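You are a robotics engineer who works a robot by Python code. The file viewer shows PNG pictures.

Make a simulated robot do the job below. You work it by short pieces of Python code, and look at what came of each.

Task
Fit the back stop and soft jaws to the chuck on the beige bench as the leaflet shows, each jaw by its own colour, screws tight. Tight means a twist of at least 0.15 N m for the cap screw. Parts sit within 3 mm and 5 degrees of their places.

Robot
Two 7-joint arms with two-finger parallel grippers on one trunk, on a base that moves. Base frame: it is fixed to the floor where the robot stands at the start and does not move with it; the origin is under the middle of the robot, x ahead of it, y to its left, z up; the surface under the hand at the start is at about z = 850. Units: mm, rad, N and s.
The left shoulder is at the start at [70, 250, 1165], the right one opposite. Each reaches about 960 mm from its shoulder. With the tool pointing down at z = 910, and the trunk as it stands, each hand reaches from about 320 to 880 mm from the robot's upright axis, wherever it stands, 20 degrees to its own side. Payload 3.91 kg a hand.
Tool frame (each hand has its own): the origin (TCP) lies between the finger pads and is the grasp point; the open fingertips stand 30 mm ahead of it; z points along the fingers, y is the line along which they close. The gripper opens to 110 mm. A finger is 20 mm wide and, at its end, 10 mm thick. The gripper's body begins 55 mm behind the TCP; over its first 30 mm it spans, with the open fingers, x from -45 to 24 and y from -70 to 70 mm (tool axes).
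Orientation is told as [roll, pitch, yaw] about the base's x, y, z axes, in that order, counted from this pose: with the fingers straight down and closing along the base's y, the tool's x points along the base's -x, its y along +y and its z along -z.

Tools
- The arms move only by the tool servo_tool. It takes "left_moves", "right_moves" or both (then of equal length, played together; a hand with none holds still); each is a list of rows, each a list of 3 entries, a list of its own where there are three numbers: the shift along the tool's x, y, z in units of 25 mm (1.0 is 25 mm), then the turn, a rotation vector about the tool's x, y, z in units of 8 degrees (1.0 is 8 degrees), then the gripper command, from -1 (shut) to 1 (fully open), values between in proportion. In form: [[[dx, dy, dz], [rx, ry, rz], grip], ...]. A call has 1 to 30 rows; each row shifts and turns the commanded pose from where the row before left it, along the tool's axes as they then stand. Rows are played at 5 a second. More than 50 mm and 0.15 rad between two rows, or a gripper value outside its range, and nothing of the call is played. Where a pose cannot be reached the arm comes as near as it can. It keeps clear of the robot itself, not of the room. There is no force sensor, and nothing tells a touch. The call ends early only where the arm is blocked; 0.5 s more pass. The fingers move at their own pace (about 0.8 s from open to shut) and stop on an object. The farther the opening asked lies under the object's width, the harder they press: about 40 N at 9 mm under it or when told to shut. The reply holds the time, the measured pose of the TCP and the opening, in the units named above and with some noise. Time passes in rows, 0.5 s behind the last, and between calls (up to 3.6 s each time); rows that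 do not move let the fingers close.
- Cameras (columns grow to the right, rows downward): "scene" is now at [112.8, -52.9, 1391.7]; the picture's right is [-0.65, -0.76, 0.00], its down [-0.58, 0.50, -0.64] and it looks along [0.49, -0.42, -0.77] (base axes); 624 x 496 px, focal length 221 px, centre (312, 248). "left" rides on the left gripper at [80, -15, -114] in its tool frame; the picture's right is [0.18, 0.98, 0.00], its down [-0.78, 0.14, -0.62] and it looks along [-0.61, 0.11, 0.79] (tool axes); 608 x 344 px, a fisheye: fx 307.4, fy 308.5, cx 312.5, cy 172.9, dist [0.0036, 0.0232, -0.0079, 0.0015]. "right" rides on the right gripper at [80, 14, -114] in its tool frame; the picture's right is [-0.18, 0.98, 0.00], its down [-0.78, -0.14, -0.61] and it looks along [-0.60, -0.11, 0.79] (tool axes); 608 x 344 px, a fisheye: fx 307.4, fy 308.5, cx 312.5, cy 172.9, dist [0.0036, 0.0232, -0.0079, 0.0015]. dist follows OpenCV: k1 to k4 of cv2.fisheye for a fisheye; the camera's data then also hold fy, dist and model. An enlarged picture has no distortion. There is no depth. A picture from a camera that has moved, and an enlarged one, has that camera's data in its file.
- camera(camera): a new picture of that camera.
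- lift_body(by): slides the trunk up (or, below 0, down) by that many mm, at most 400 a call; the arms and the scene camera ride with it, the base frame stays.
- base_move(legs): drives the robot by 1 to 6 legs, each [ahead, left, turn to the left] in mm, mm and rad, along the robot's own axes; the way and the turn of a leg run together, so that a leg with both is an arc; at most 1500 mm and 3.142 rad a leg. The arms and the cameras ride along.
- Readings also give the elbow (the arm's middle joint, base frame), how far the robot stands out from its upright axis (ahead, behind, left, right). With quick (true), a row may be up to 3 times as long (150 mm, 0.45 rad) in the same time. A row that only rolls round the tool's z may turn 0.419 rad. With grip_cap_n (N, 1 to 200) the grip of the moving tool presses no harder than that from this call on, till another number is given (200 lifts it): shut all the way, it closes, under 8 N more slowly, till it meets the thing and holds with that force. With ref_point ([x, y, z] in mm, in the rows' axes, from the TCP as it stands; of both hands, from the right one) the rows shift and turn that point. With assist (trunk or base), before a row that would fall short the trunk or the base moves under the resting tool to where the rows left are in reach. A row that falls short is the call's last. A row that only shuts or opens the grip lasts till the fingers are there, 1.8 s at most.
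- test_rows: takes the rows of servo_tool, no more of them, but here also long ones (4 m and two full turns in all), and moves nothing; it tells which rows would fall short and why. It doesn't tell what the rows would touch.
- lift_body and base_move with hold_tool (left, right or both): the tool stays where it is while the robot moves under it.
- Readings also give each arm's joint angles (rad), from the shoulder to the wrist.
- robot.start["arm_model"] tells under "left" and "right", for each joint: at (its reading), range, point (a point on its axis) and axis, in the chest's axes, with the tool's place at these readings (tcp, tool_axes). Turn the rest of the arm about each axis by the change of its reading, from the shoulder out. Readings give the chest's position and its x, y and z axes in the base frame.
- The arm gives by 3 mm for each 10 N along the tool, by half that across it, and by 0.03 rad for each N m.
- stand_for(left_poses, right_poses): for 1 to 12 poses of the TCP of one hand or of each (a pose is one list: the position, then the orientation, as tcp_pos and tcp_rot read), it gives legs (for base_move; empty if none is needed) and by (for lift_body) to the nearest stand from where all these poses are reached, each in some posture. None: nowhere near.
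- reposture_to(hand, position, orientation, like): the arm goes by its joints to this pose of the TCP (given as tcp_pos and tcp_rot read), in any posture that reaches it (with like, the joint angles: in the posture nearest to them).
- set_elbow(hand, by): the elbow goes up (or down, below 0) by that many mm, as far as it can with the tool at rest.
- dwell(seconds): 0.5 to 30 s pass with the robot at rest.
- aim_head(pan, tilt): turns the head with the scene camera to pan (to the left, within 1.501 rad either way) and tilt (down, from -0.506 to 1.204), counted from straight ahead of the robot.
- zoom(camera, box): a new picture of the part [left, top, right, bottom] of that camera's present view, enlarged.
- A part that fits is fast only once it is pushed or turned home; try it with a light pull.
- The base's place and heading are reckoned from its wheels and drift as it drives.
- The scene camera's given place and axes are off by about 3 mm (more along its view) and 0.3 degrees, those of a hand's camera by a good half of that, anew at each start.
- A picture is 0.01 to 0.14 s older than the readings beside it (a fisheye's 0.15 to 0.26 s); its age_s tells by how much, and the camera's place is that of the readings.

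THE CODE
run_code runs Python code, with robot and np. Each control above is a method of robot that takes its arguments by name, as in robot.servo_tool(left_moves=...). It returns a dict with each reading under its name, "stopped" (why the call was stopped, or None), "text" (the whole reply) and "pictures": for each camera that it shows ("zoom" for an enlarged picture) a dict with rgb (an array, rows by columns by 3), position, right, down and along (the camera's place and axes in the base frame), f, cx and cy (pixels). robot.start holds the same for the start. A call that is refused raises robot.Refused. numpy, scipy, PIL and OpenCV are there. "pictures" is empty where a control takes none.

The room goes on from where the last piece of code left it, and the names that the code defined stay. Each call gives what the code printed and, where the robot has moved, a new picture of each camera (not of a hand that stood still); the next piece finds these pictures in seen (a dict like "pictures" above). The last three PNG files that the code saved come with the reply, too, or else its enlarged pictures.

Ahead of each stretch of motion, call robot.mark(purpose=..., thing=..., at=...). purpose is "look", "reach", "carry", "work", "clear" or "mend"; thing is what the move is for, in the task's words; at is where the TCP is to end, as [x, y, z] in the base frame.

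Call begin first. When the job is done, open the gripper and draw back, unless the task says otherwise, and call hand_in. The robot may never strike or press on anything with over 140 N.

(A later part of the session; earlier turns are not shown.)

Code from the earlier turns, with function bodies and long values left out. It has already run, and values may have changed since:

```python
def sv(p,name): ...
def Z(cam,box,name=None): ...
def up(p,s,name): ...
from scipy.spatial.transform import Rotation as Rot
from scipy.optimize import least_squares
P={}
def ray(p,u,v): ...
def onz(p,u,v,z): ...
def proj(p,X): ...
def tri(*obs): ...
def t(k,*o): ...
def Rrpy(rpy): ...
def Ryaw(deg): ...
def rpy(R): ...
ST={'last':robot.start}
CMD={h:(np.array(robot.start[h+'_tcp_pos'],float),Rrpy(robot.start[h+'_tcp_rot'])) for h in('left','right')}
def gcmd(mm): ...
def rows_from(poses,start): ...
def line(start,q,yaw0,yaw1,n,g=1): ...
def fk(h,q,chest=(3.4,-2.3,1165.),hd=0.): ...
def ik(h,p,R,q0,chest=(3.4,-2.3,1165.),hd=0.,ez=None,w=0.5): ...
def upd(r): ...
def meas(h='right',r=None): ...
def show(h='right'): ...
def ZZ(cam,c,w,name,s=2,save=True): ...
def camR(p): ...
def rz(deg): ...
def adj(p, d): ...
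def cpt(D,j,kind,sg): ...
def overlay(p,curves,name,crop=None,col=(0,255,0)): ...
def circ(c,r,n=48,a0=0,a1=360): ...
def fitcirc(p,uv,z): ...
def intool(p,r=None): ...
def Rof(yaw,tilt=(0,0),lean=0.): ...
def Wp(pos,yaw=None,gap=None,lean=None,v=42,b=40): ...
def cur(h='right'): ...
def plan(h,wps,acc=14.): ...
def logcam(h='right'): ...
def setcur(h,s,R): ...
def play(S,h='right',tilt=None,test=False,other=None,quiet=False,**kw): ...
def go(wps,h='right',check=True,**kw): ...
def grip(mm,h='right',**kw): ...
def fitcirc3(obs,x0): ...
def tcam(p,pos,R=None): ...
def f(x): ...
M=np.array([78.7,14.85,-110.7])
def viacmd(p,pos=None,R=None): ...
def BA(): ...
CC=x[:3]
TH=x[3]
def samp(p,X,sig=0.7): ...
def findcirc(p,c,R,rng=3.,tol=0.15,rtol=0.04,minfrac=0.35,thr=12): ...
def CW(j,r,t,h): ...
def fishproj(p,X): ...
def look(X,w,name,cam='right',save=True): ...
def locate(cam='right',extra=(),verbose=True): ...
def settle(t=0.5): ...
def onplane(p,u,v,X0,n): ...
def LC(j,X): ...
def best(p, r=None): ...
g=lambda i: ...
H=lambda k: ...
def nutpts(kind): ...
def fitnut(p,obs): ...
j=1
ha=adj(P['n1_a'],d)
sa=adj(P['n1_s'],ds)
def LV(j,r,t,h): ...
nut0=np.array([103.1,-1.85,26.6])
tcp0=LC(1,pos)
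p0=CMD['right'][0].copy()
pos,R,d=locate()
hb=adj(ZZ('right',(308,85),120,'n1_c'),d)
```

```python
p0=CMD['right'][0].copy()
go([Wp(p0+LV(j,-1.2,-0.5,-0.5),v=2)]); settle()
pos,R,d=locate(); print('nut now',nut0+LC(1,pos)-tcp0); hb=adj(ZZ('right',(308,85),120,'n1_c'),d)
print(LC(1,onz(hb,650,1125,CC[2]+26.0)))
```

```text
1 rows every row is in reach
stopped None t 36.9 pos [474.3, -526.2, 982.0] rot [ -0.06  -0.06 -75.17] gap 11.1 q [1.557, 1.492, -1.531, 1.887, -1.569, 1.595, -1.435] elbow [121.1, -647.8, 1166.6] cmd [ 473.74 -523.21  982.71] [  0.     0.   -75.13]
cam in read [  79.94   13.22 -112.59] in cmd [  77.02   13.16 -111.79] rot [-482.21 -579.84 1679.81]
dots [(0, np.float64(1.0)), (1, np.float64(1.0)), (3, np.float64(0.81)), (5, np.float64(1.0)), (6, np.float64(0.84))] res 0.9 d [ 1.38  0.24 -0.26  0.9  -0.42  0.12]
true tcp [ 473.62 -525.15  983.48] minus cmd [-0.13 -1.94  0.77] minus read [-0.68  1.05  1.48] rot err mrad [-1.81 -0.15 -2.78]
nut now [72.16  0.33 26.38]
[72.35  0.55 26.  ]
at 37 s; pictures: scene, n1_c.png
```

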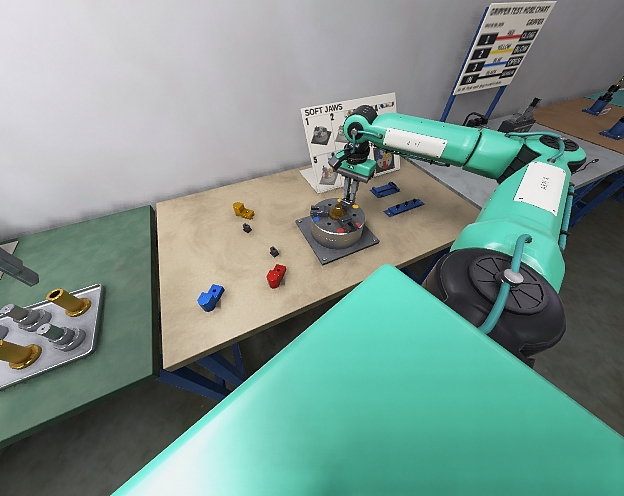

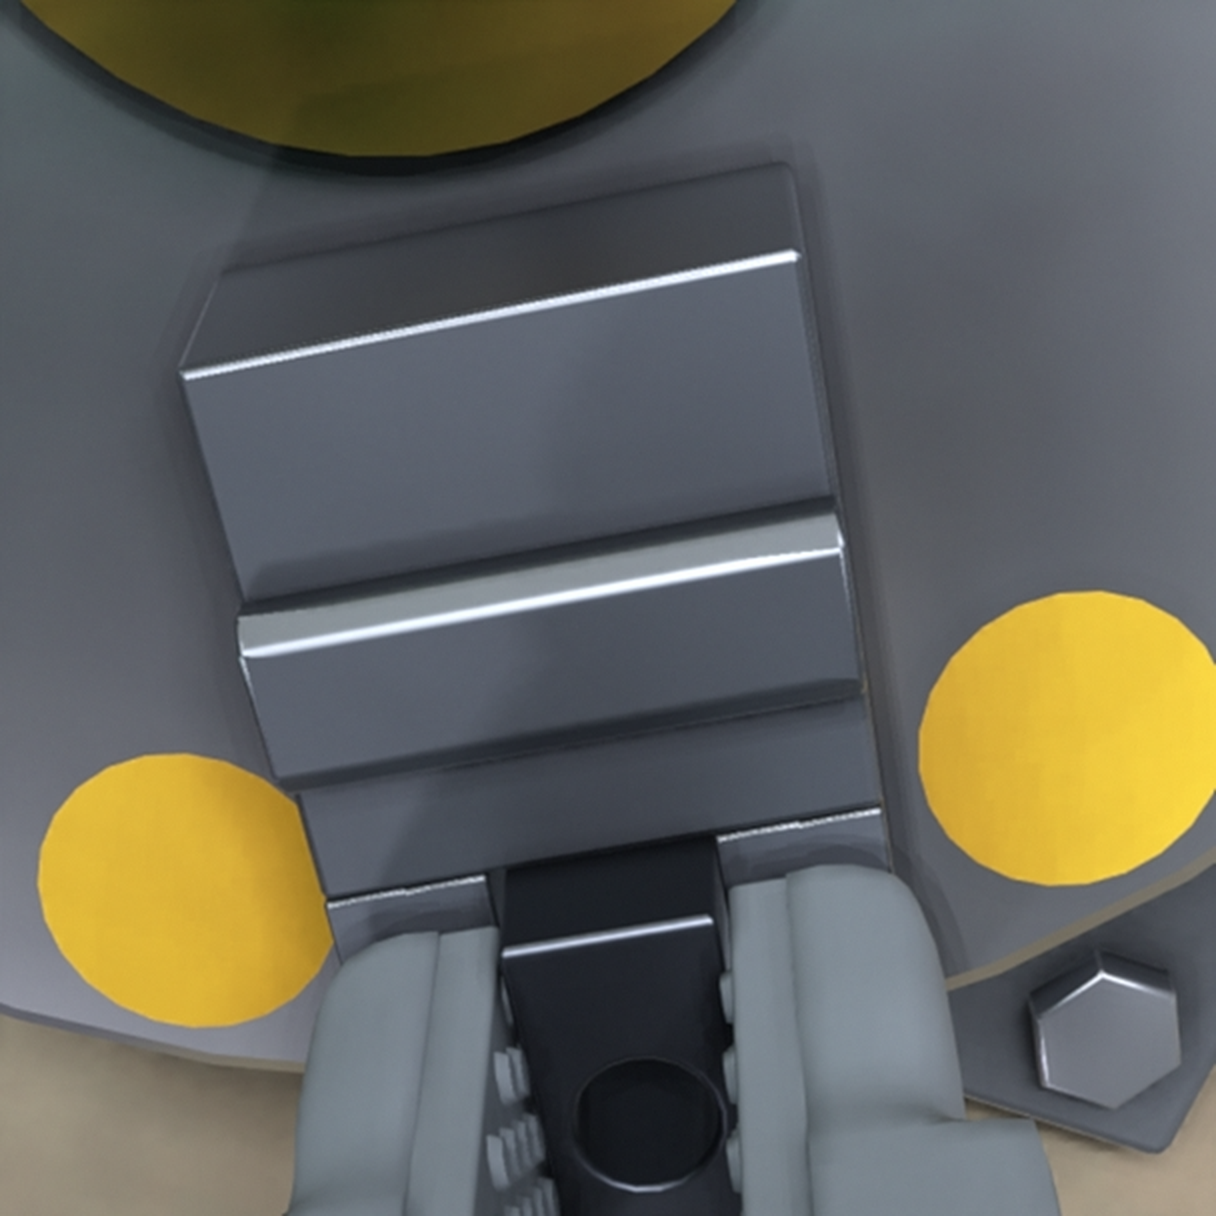

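```python
def release(dv,gap):
    s=cur(); s[:3]+=dv; s1=s.copy(); s1[4]=gap
    play([s,s1,s1],quiet=True); print('gap',ST['last']['right_finger_gap'])
robot.mark(purpose='clear',thing='T-nut',at=(CMD['right'][0]+[0,0,45]).round(1).tolist())
release(LV(1,2.0,0.3,0.3),26)
p0=CMD['right'][0].copy()
robot.mark(purpose='reach',thing='T-nut',at=[513.3,-245.8,898.4])
go([Wp(p0+[0,0,45],v=25,b=20),Wp((500,-340,1020),-150),Wp((513.3,-245.8,965),-177,b=25),Wp((513.3,-245.8,920),v=18)]); settle()
look([513,-246,868],102,'n2'); look(CW(1,72,0,20),50,'n1_s2','scene')
```

```text
gap 26.4
18 rows every row is in reach
stopped None t 42.2 pos [513.8, -245.3, 921.0] rot [  -0.11   -0.11 -176.99] gap 26.4 q [1.527, 0.942, -1.663, 2.023, -1.651, 1.463, 1.031] elbow [319.9, -564.2, 1152.8] cmd [ 513.3 -245.8  920. ] [   0.    0. -177.]
cam in read [  79.4    14.78 -112.19] in cmd [  80.15   14.51 -113.  ] rot [-482.34 -579.53 1677.64]
at 43 s; pictures: scene, right, n2.png, n1_s2.png
```

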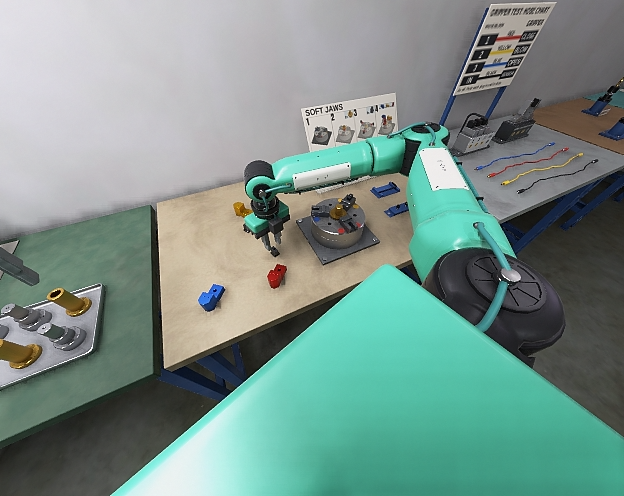

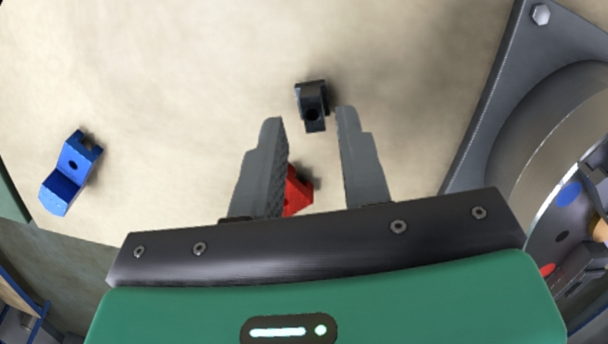

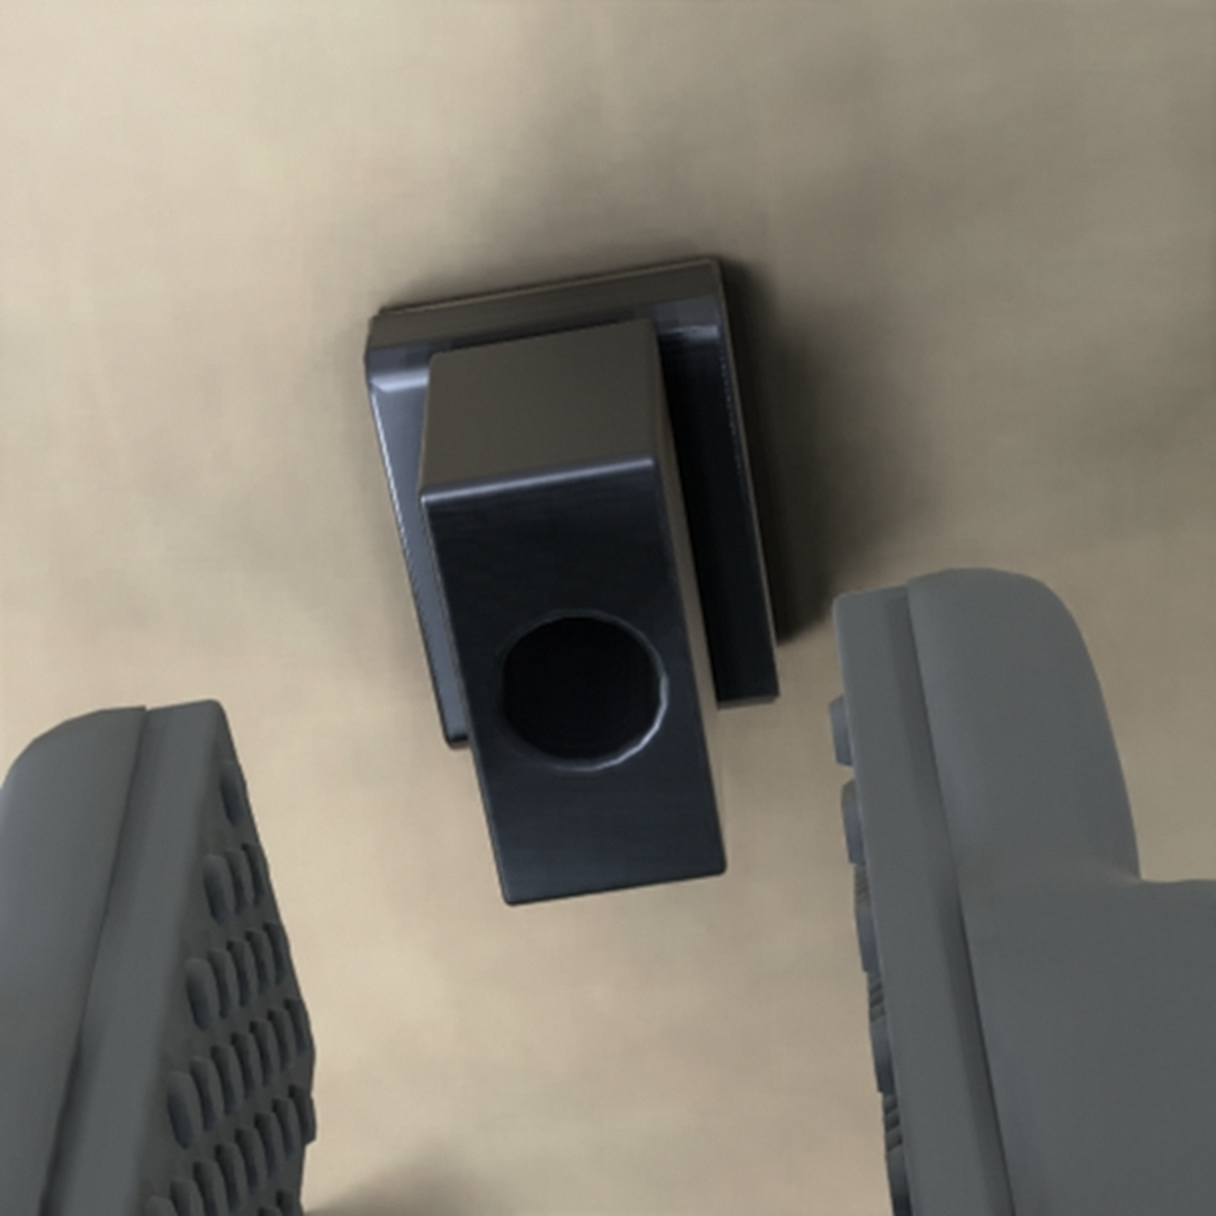

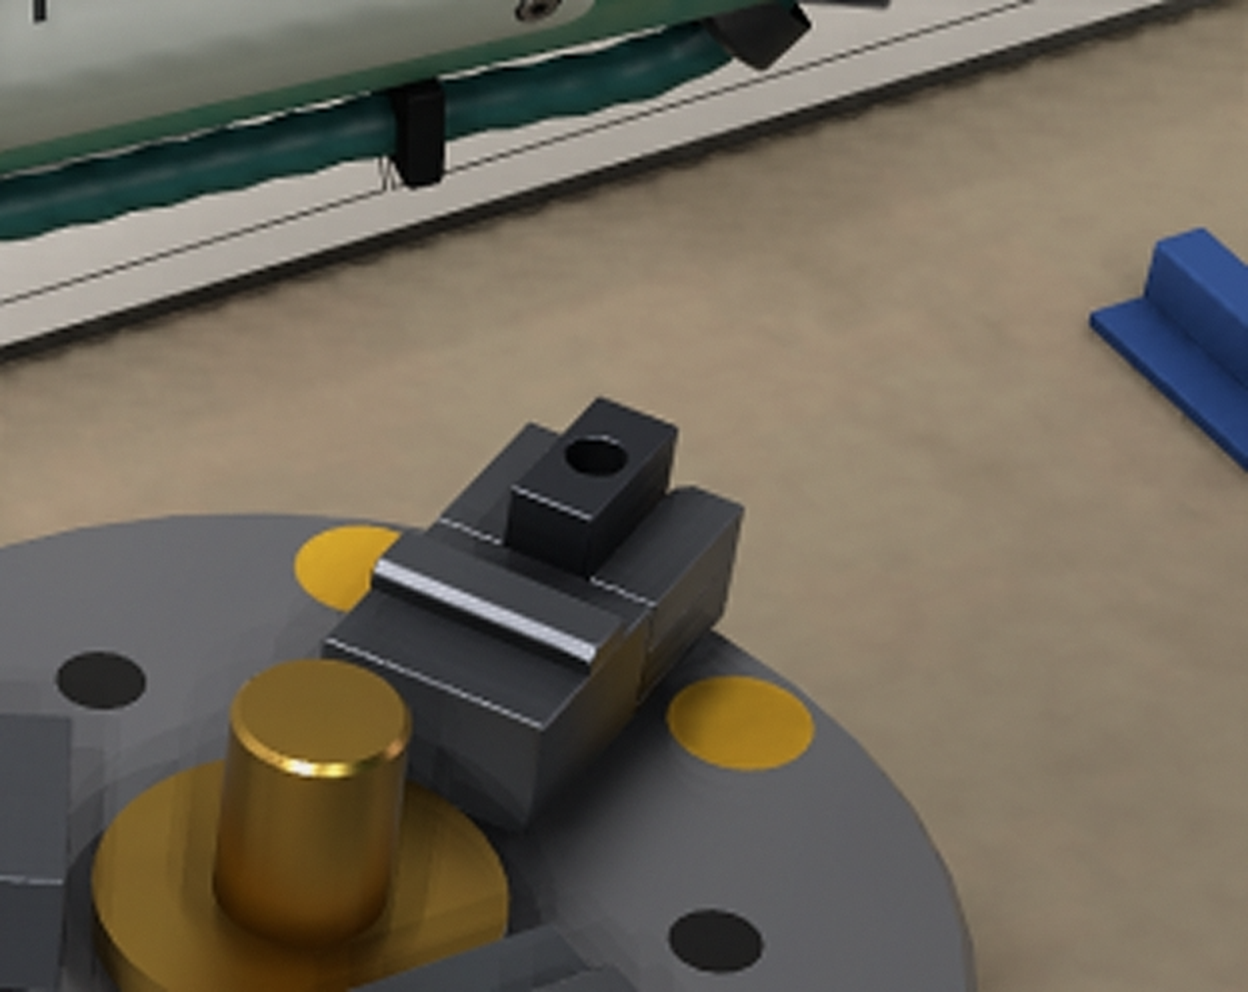

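```python
def nutpts(kind): return {'tl':(11.65,-5.76,0),'tr':(11.65,5.76,0),'fl':(-11.65,-5.76,0),'fr':(-11.65,5.76,0),'h':(0,0,0),'bl':(11.75,-9.51,24),'br':(11.75,9.51,24)}[kind]
def fitnut(p,obs,z0=None):
    q=tcam(p,M)
    def f(x):
        R=Rot.from_rotvec(x[3:]/1000).as_matrix()
        return np.r_[np.concatenate([proj(q,x[:3]+R@np.array(nutpts(k)))-uv for k,uv in obs.items()])/2,x[3:]/np.array([6,6,100]),0 if z0 is None else (x[2]-z0)/0.7]
    s=least_squares(f,[0,0,23.5,0,0,0]); print('nut top centre in tool',s.x,'res',np.round(s.fun*2,1)); return s.x
fitnut(P['n1_g'],dict(tl=(475,775),tr=(735,730),h=(654,982),fl=(577,1209),bl=(424,551),br=(808,485)))
fitnut(P['n1'],dict(tl=(536,541),tr=(764,500),h=(689,730),fl=(616,942),fr=(831,908),bl=(479,367),br=(819,306)))
N2=fitnut(P['n2'],dict(tl=(420,497),tr=(655,459),h=(582,691),fl=(506,907),fr=(727,873),bl=(373,313),br=(719,256)))
print(best(P['n2'])[0])
look([490,-35,875],102,'n2_blue')
```

```text
nut top centre in tool [-0.22  0.04 22.94 -5.84  2.   -0.36] res [-1.  -1.6  1.6  1.  -0.5 -0.1  1.3 -0.2 -1.2  0.1 -0.4  0.9 -1.9  0.7 -0.   0. ]
nut top centre in tool [-2.8   4.8  49.86 -5.73 -0.18 -1.05] res [-0.4 -1.3  1.2  0.8 -0.6  0.6  2.  -0.8 -0.5  0.3 -1.6 -0.3 -0.3  0.8 -1.9 -0.1 -0.   0. ]
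nut top centre in tool [-1.11  0.56 46.14 -6.38  4.87  8.08] res [ 1.  -1.2  1.4 -0.9 -2.8  0.9  2.7 -1.2 -0.9  0.9 -2.4  1.4  0.9  0.3 -2.1  1.6  0.2  0. ]
[ 513.69 -245.21  921.1 ]
at 43 s; pictures: n2_blue.png
```

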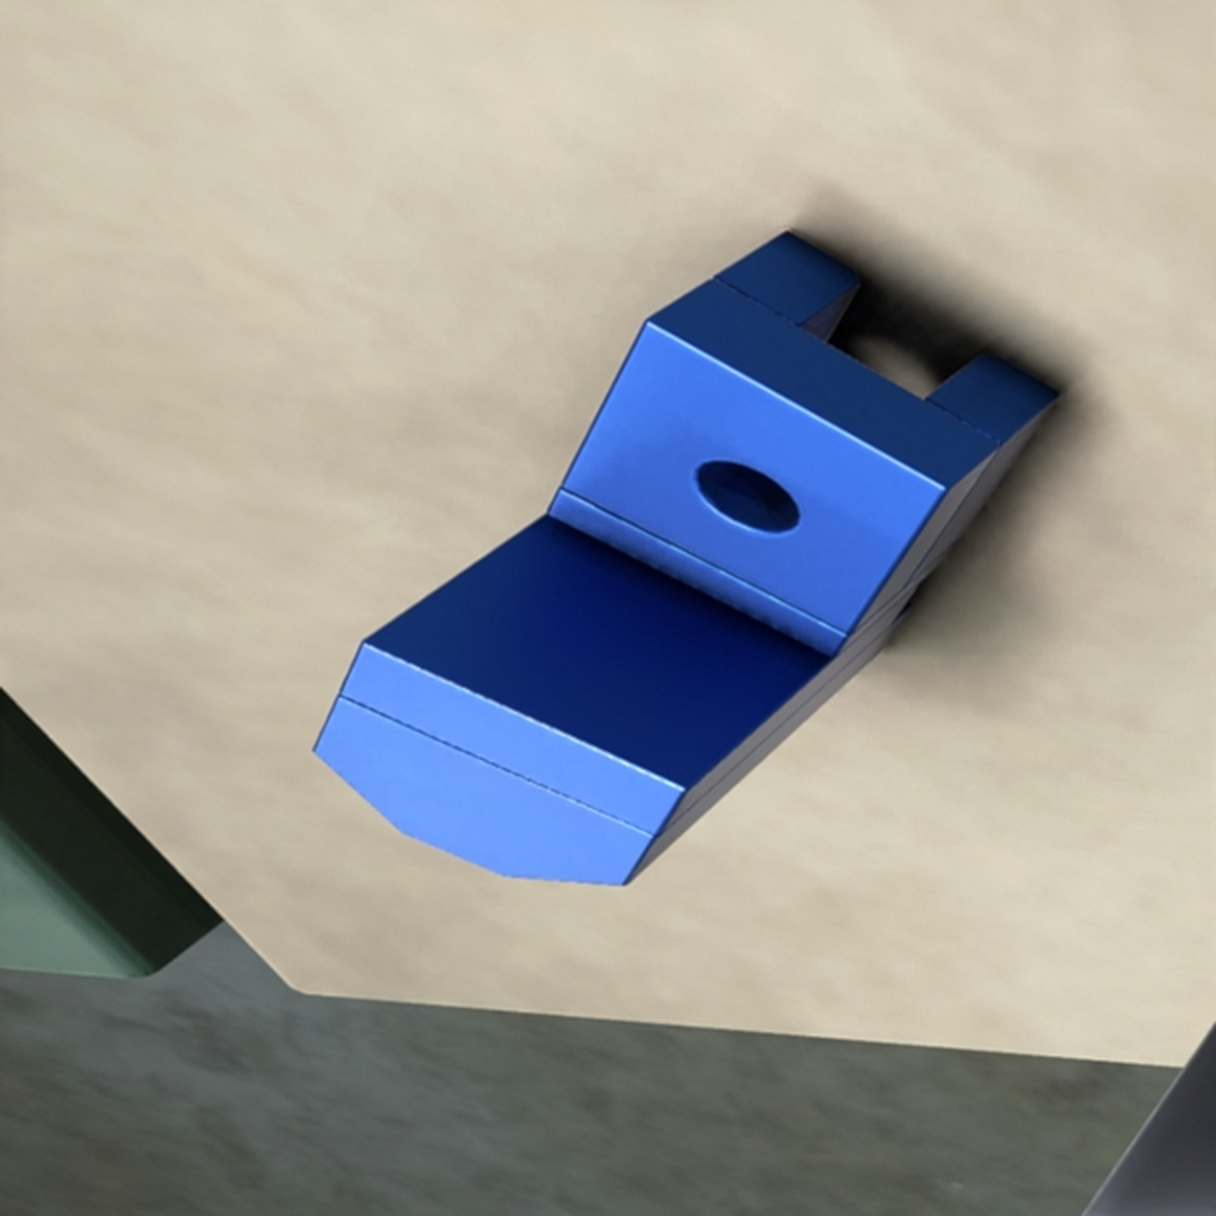

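```python
G=CMD['right'][0]+CMD['right'][1]@np.array([-1.0,0.5,23.0])
go([Wp(G+[0,0,9],-177.4,22,v=10,b=5),Wp(G,v=8)]); grip(0)
j=0; yw=TH-360; p0=CMD['right'][0].copy(); A=CW(j,102,0,50.4)
assert 10<ST['last']['right_finger_gap']<12.5
robot.mark(purpose='carry',thing='T-nut',at=CW(j,72,0,50.4).round(1).tolist())
w=[Wp(p0+[0,0,50],v=25,b=25),Wp((460,-280,1000),-182),Wp(CW(j,120,-25,72),yw,b=25),Wp(CW(j,108,0,56),b=8,v=20),Wp(A,v=10)]
print(np.array([np.r_[LC(0,s[:3]),s[3]] for s in plan('right',w)])); go(w,test=True)
```

```text
3 rows every row is in reach
stopped None t 44.5 pos [512.8, -246.8, 898.3] rot [  -0.17    0.   -177.39] gap 22.4 q [1.487, 0.941, -1.679, 2.016, -1.693, 1.429, 1.038] elbow [319.7, -562.4, 1141.8] cmd [ 512.33 -246.35  897.  ] [   0.     0.  -177.4]
cam in read [  80.88   15.07 -111.35] in cmd [  81.34   15.85 -112.6 ] rot [-482.8  -579.03 1676.85]
stopped None t 45.1 pos [513.2, -246.9, 898.4] rot [  -0.17   -0.11 -177.5 ] gap 11.6 q [1.487, 0.941, -1.679, 2.014, -1.691, 1.429, 1.038] elbow [321.4, -560.0, 1142.2] cmd [ 512.33 -246.35  897.  ] [   0.     0.  -177.4]
cam in read [  80.79   14.81 -111.41] in cmd [  81.84   15.88 -112.6 ] rot [-482.44 -577.92 1675.42]
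[[  -0.62 -217.89  -25.24 -177.4 ]
 [  -0.18 -217.41   -2.01 -177.45]
 [   9.89 -206.28   27.16 -178.56]
 [  31.05 -181.94   52.76 -180.96]
 [  52.54 -149.89   66.8  -183.95]
 [  72.32 -113.69   69.   -187.2 ]
 [  91.89  -77.29   70.23 -190.45]
 [ 110.88  -41.96   71.43 -193.61]
 [ 115.21  -15.42   65.74 -195.12]
 [ 107.9    -1.     56.1  -195.13]
 [ 102.     -0.     50.4  -195.13]]
11 rows every row is in reach
at 45 s; pictures: scene, right
```

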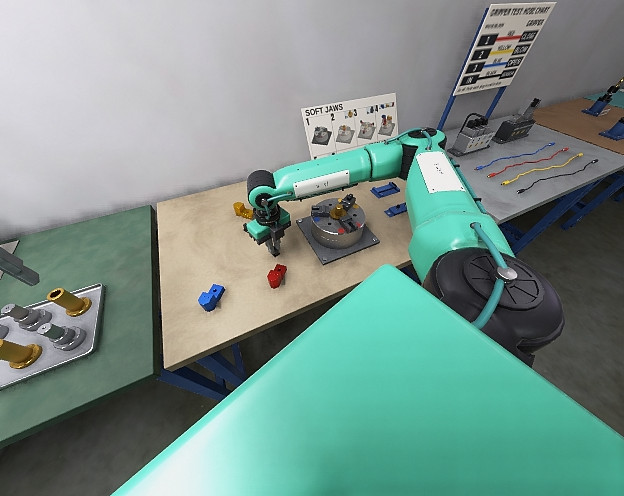

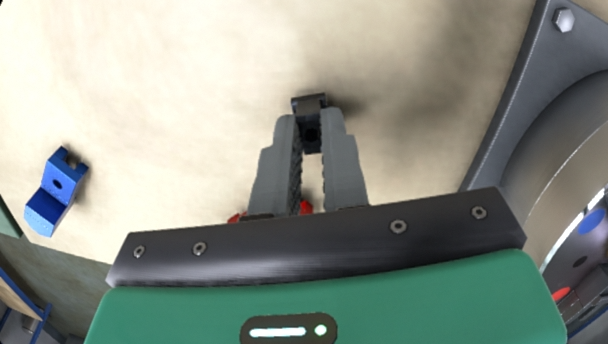

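```python
go(w); settle()
pos,R,d=locate(); ha=adj(ZZ('right',(308,85),120,'n2_a'),d); ds=locate('scene'); sa=adj(look(CW(j,90,0,15),50,'n2_s','scene'),ds)
```

```text
11 rows every row is in reach
stopped None t 47.9 pos [356.3, -430.1, 983.5] rot [ -0.17  -0.23 164.73] gap 11.5 q [1.595, 1.656, -1.562, 2.349, -1.546, 1.593, 0.958] elbow [56.0, -648.6, 1167.2] cmd [ 356.39 -429.9   983.36] [  0.     0.   164.87]
cam in read [  78.92   15.1  -111.96] in cmd [  79.3    15.85 -111.74] rot [-480.39 -577.   1676.3 ]
dots [(2, np.float64(0.71)), (3, np.float64(1.0)), (4, np.float64(0.87))] res 0.4 d [-1.05  1.18 -0.31  0.07  0.49 -0.97]
true tcp [ 355.8  -429.17  984.4 ] minus cmd [-0.59  0.73  1.03] minus read [-0.7   0.83  0.8 ] rot err mrad [ 4.08  1.04 -1.59]
dots [(1, np.float64(0.81)), (2, np.float64(0.92)), (4, np.float64(0.9)), (7, np.float64(0.89))] res 0.2 d [-3.52  0.9   2.08 -1.14  0.24 -2.15]
at 48 s; pictures: scene, right, n2_a.png, n2_s.png
```

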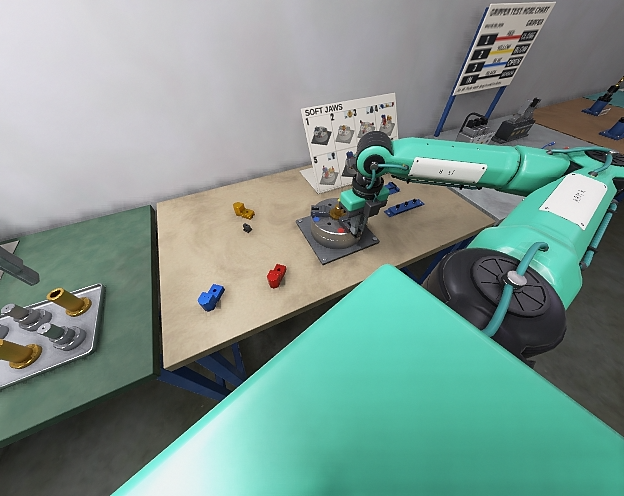

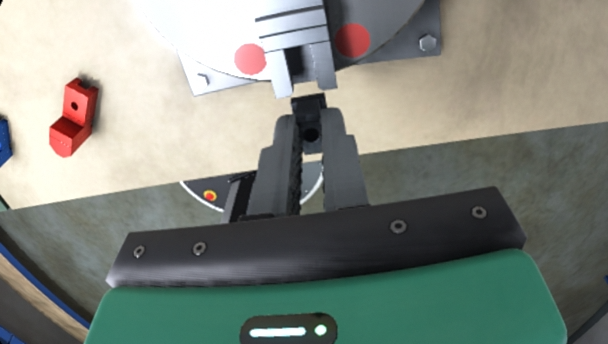

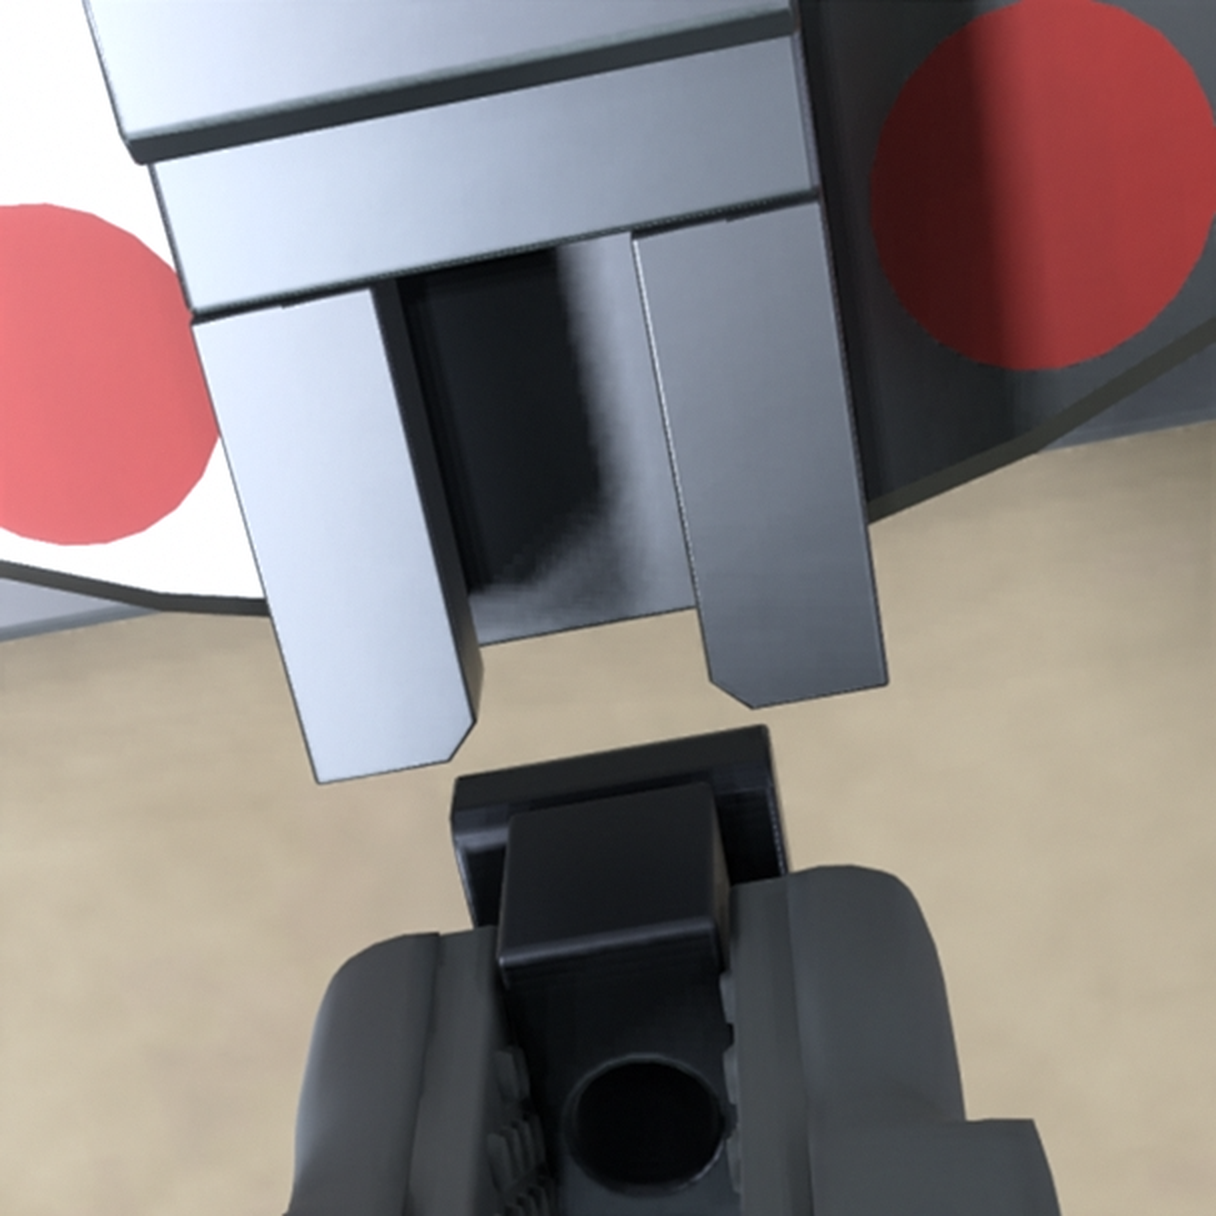

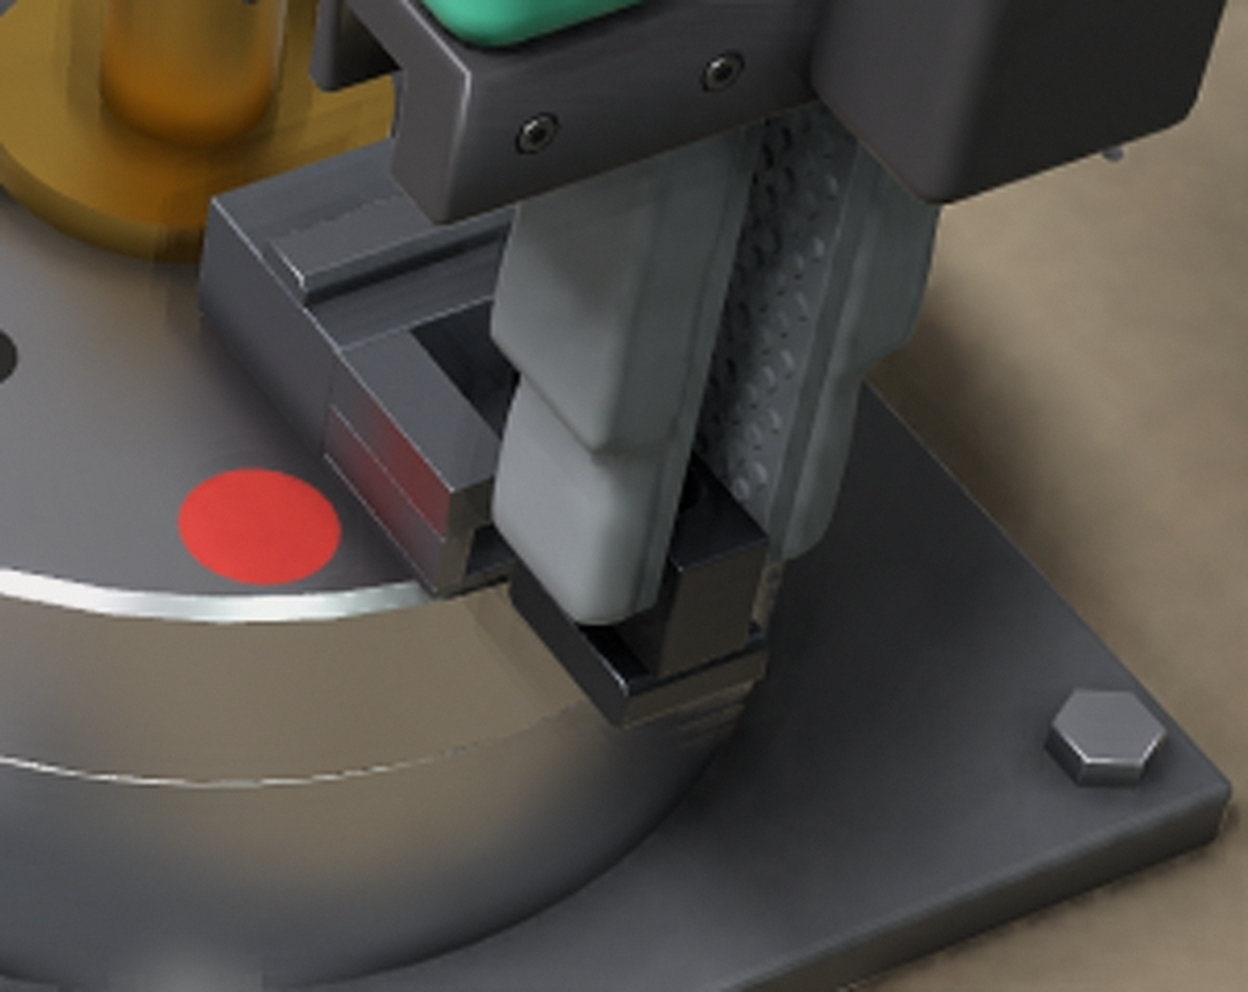

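```python
print(LC(0,pos))
for nm,a_,b_ in [('bl',(457,778),(513,602)),('outL',(317,784),(451,494))]:
    X,e=tri((ha,*a_),(sa,*b_)); print(nm,LC(0,X),e)
for z in(26.5,27.2,28):
    a_,b_=onz(ha,499,955,CC[2]+z),onz(ha,713,917,CC[2]+z); c_,e_=onz(ha,457,778,CC[2]+z-24),onz(ha,768,725,CC[2]+z-24); print(z,LC(0,a_),LC(0,b_),np.linalg.norm(a_-b_),LC(0,c_),LC(0,e_),np.linalg.norm(c_-e_),'hole',LC(0,onz(ha,648,1125,CC[2]+z)))
    print('   scene',LC(0,onz(sa,680,568,CC[2]+z)),LC(0,onz(sa,766,537,CC[2]+z)),LC(0,onz(sa,622,725,CC[2]+z-24)))
for nm,uv in dict(outL=(317,784),outR=(888,684),seL=(371,290),seR=(634,240)).items(): print(nm,LC(0,onz(ha,*uv,CC[2]+17.7)))
print(LC(0,onz(sa,451,494,CC[2]+17.7)))
```

```text
[102.76  -0.55  51.43]
bl [ 92.04 -10.26   3.32] [0.18, 0.18]
outL [ 85.02 -16.01  16.92] [0.06, 0.06]
26.5 [92.31 -6.76 26.5 ] [92.14  4.99 26.5 ] 11.742206707174777 [ 92.28 -10.54   2.5 ] [92.31  8.62  2.5 ] 19.154004204828162 hole [104.2   -0.77  26.5 ]
   scene [113.23  -5.59  26.5 ] [113.29   5.59  26.5 ] [113.16  -8.74   2.5 ]
27.2 [91.96 -6.64 27.2 ] [91.79  5.04 27.2 ] 11.681511407109726 [ 91.98 -10.43   3.2 ] [92.01  8.64  3.2 ] 19.06990218747701 hole [103.79  -0.69  27.2 ]
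   scene [113.75  -6.07  27.2 ] [113.81   5.1   27.2 ] [113.66  -9.18   3.2 ]
28 [91.55 -6.52 28.  ] [91.38  5.09 28.  ] 11.612145349892666 [ 91.64 -10.3    4.  ] [91.66  8.68  4.  ] 18.973785596218477 hole [103.31  -0.6   28.  ]
   scene [114.35  -6.61  28.  ] [114.42   4.53  28.  ] [114.23  -9.7    4.  ]
outL [ 84.73 -15.8   17.7 ]
outR [84.64 15.93 17.7 ]
seL [59.96 -6.58 17.7 ]
seR [59.99  6.63 17.7 ]
[ 85.62 -16.57  17.7 ]
at 48 s; pictures: none, as the robot has not moved
```

```python
robot.mark(purpose='work',thing='T-nut',at=CW(j,72,0,50.6).round(1).tolist())
p0=CMD['right'][0].copy(); nut0=np.array([103.7,-0.72,27.2]); tcp0=LC(j,pos)
go([Wp(p0+LV(j,-3,0.7,-0.75),v=3,b=1),Wp(p0+LV(j,-10.2,0.7,-0.75),v=4)]); settle()
pos,R,d=locate(); n_=nut0+LC(j,pos)-tcp0; print('nut now',n_); ZZ('right',(308,85),120,'n2_b')
```

```text
3 rows every row is in reach
stopped None t 49.5 pos [366.7, -432.9, 982.5] rot [  0.06  -0.11 164.78] gap 11.5 q [1.588, 1.635, -1.56, 2.32, -1.553, 1.593, 0.951] elbow [64.4, -649.6, 1168.3] cmd [ 366.05 -433.24  982.61] [  0.     0.   164.87]
cam in read [  79.38   14.63 -111.64] in cmd [  80.12   14.13 -111.39] rot [-481.   -578.8  1679.35]
dots [(2, np.float64(1.0)), (3, np.float64(1.0)), (4, np.float64(0.86))] res 0.8 d [-1.24  0.29 -0.51 -0.16  0.25  0.67]
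true tcp [ 366.25 -432.56  982.93] minus cmd [0.2  0.69 0.32] minus read [-0.45  0.34  0.43] rot err mrad [-0.67  0.8  -2.02]
nut now [92.73 -0.18 25.73]
at 50 s; pictures: scene, right, n2_b.png
```

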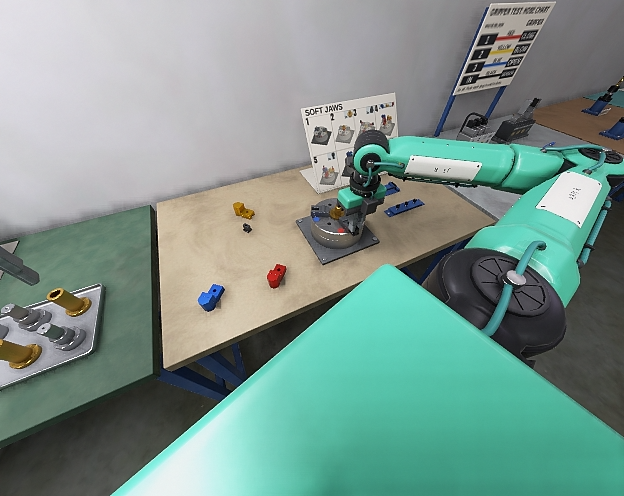

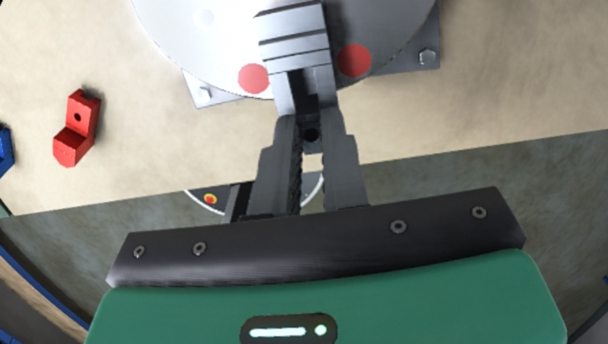

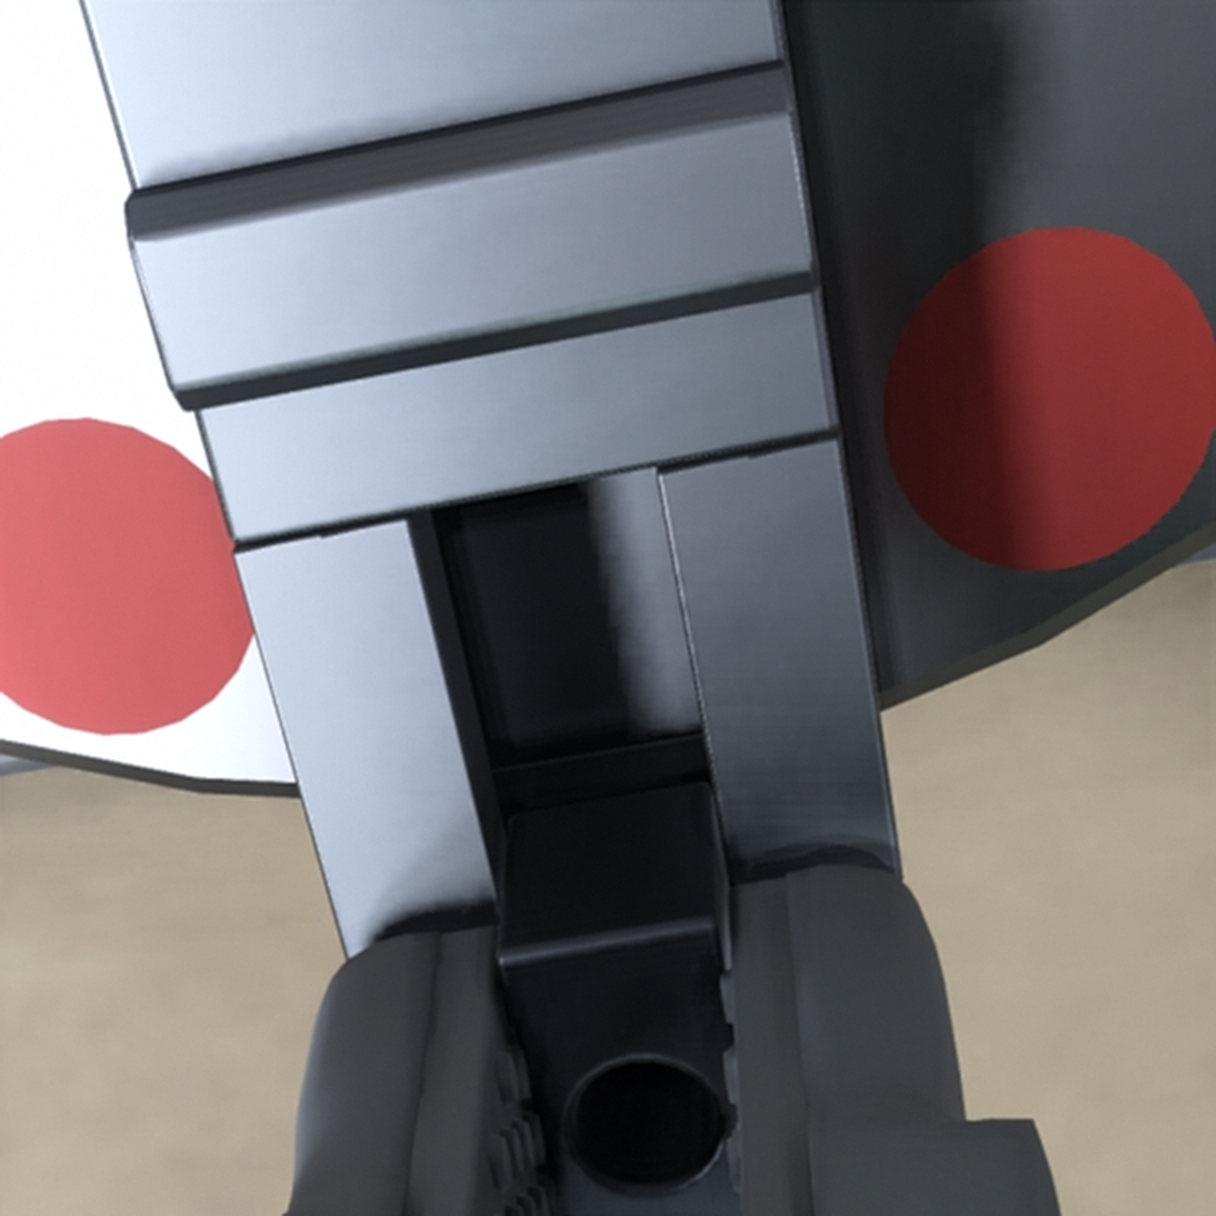

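```python
p0=CMD['right'][0].copy()
go([Wp(p0+LV(j,-(92.73-72.2)-1.6,0.15,0.1),v=7)]); settle()
pos,R,d=locate(); print('nut now',nut0+LC(j,pos)-tcp0); hb=adj(ZZ('right',(308,85),120,'n2_c'),d)
print(LC(j,onz(hb,648,1125,CC[2]+26.0)))
```

```text
4 rows every row is in reach
stopped None t 51.1 pos [386.6, -439.9, 981.3] rot [  0.06  -0.23 164.78] gap 11.5 q [1.58, 1.593, -1.553, 2.258, -1.553, 1.593, 0.93] elbow [78.5, -651.7, 1162.6] cmd [ 387.37 -439.16  982.71] [  0.     0.   164.87]
cam in read [  79.41   12.9  -111.41] in cmd [  79.28   13.82 -109.69] rot [-481.49 -577.27 1678.12]
dots [(0, np.float64(1.0)), (2, np.float64(1.0)), (3, np.float64(1.0)), (4, np.float64(0.84)), (7, np.float64(0.83))] res 0.8 d [-2.    0.21  0.97 -0.42  0.12  0.22]
true tcp [ 385.91 -438.08  982.85] minus cmd [-1.46  1.08  0.14] minus read [-0.69  1.82  1.55] rot err mrad [-1.34  3.05 -1.01]
nut now [72.31  0.02 25.66]
[72.2   0.23 26.  ]
at 52 s; pictures: scene, right, n2_c.png
```

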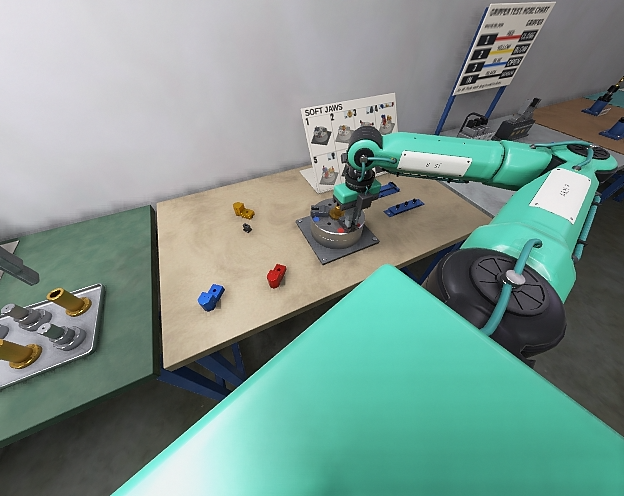

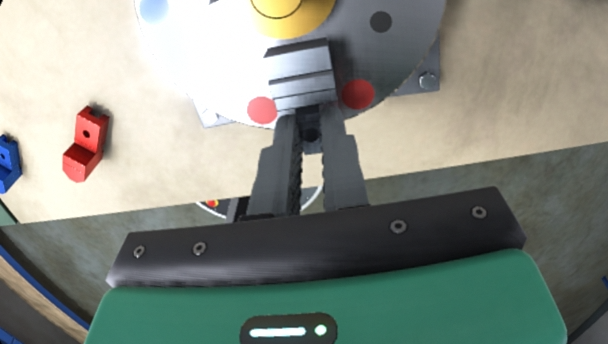

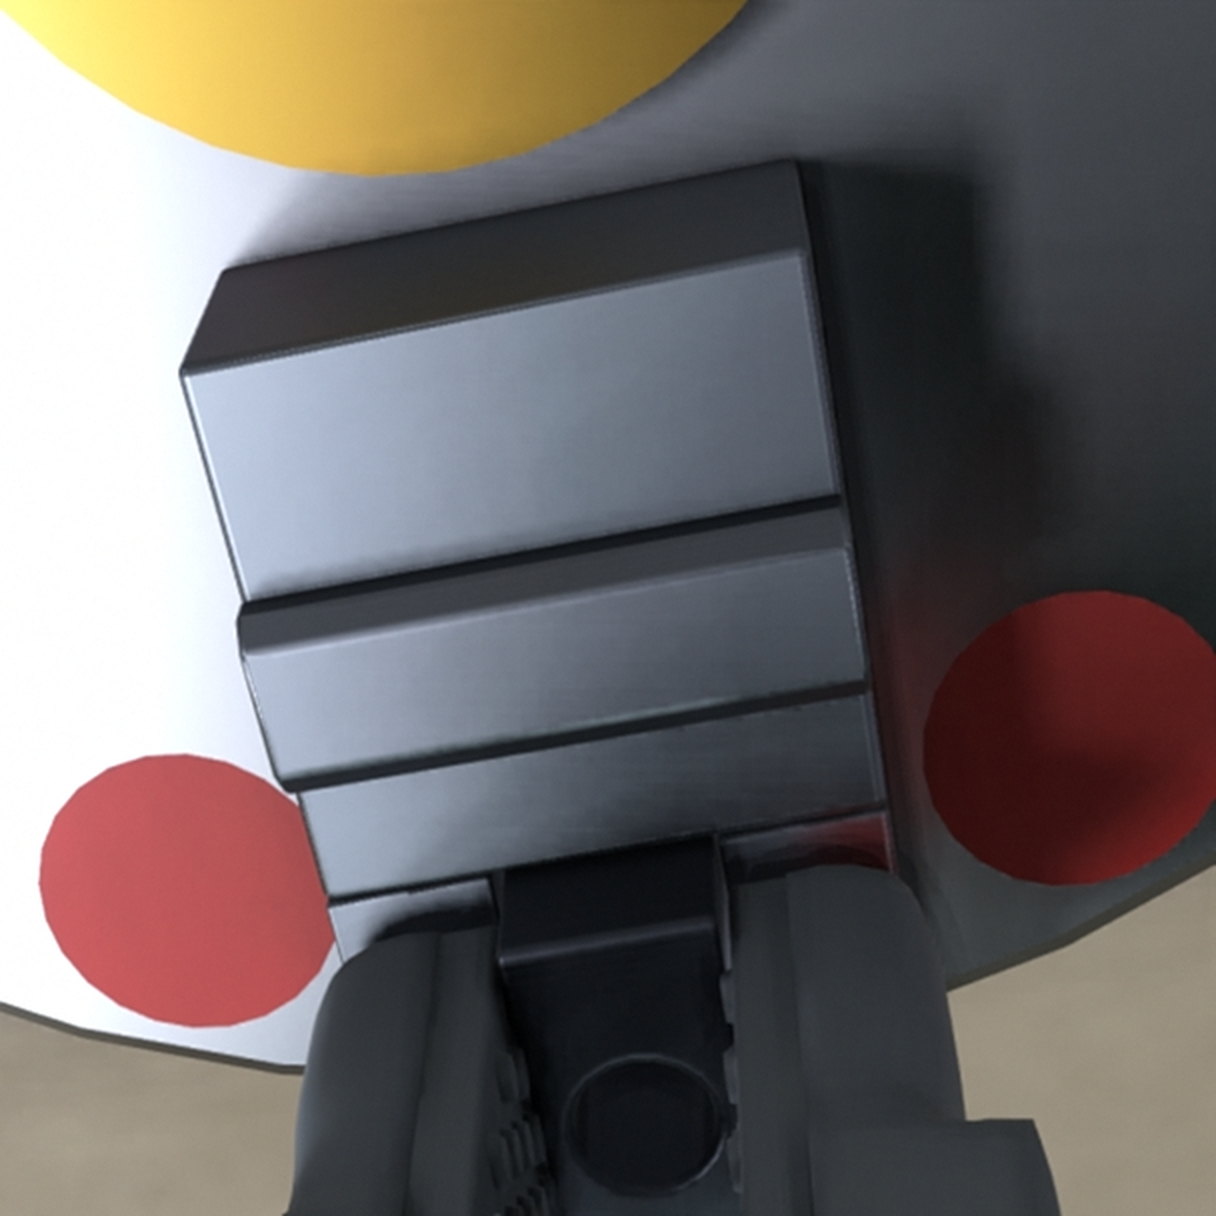

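```python
robot.mark(purpose='clear',thing='T-nut',at=(CMD['right'][0]+[0,0,45]).round(1).tolist())
release(LV(0,1.2,0,0),26)
p0=CMD['right'][0].copy()
robot.mark(purpose='reach',thing='T-nut',at=[658.6,-234,898.4])
go([Wp(p0+[0,0,45],v=25,b=20),Wp((560,-310,1015),-175),Wp((658.6,-234,965),-163.7,b=25),Wp((658.6,-234,920),v=18)]); settle()
look([658.6,-234,868],102,'n3'); look([735,-270,875],110,'n3_yj')
```

```text
gap 26.4
14 rows every row is in reach
stopped None t 55.7 pos [659.9, -234.6, 920.9] rot [   0.11   -0.06 -163.75] gap 26.4 q [1.536, 0.693, -1.646, 1.511, -1.595, 1.471, 0.538] elbow [392.5, -488.7, 1150.5] cmd [ 658.6 -234.   920. ] [   0.     0.  -163.7]
cam in read [  80.79   13.18 -112.35] in cmd [  81.97   13.97 -113.2 ] rot [-482.54 -578.29 1677.78]
at 56 s; pictures: scene, right, n3.png, n3_yj.png
```

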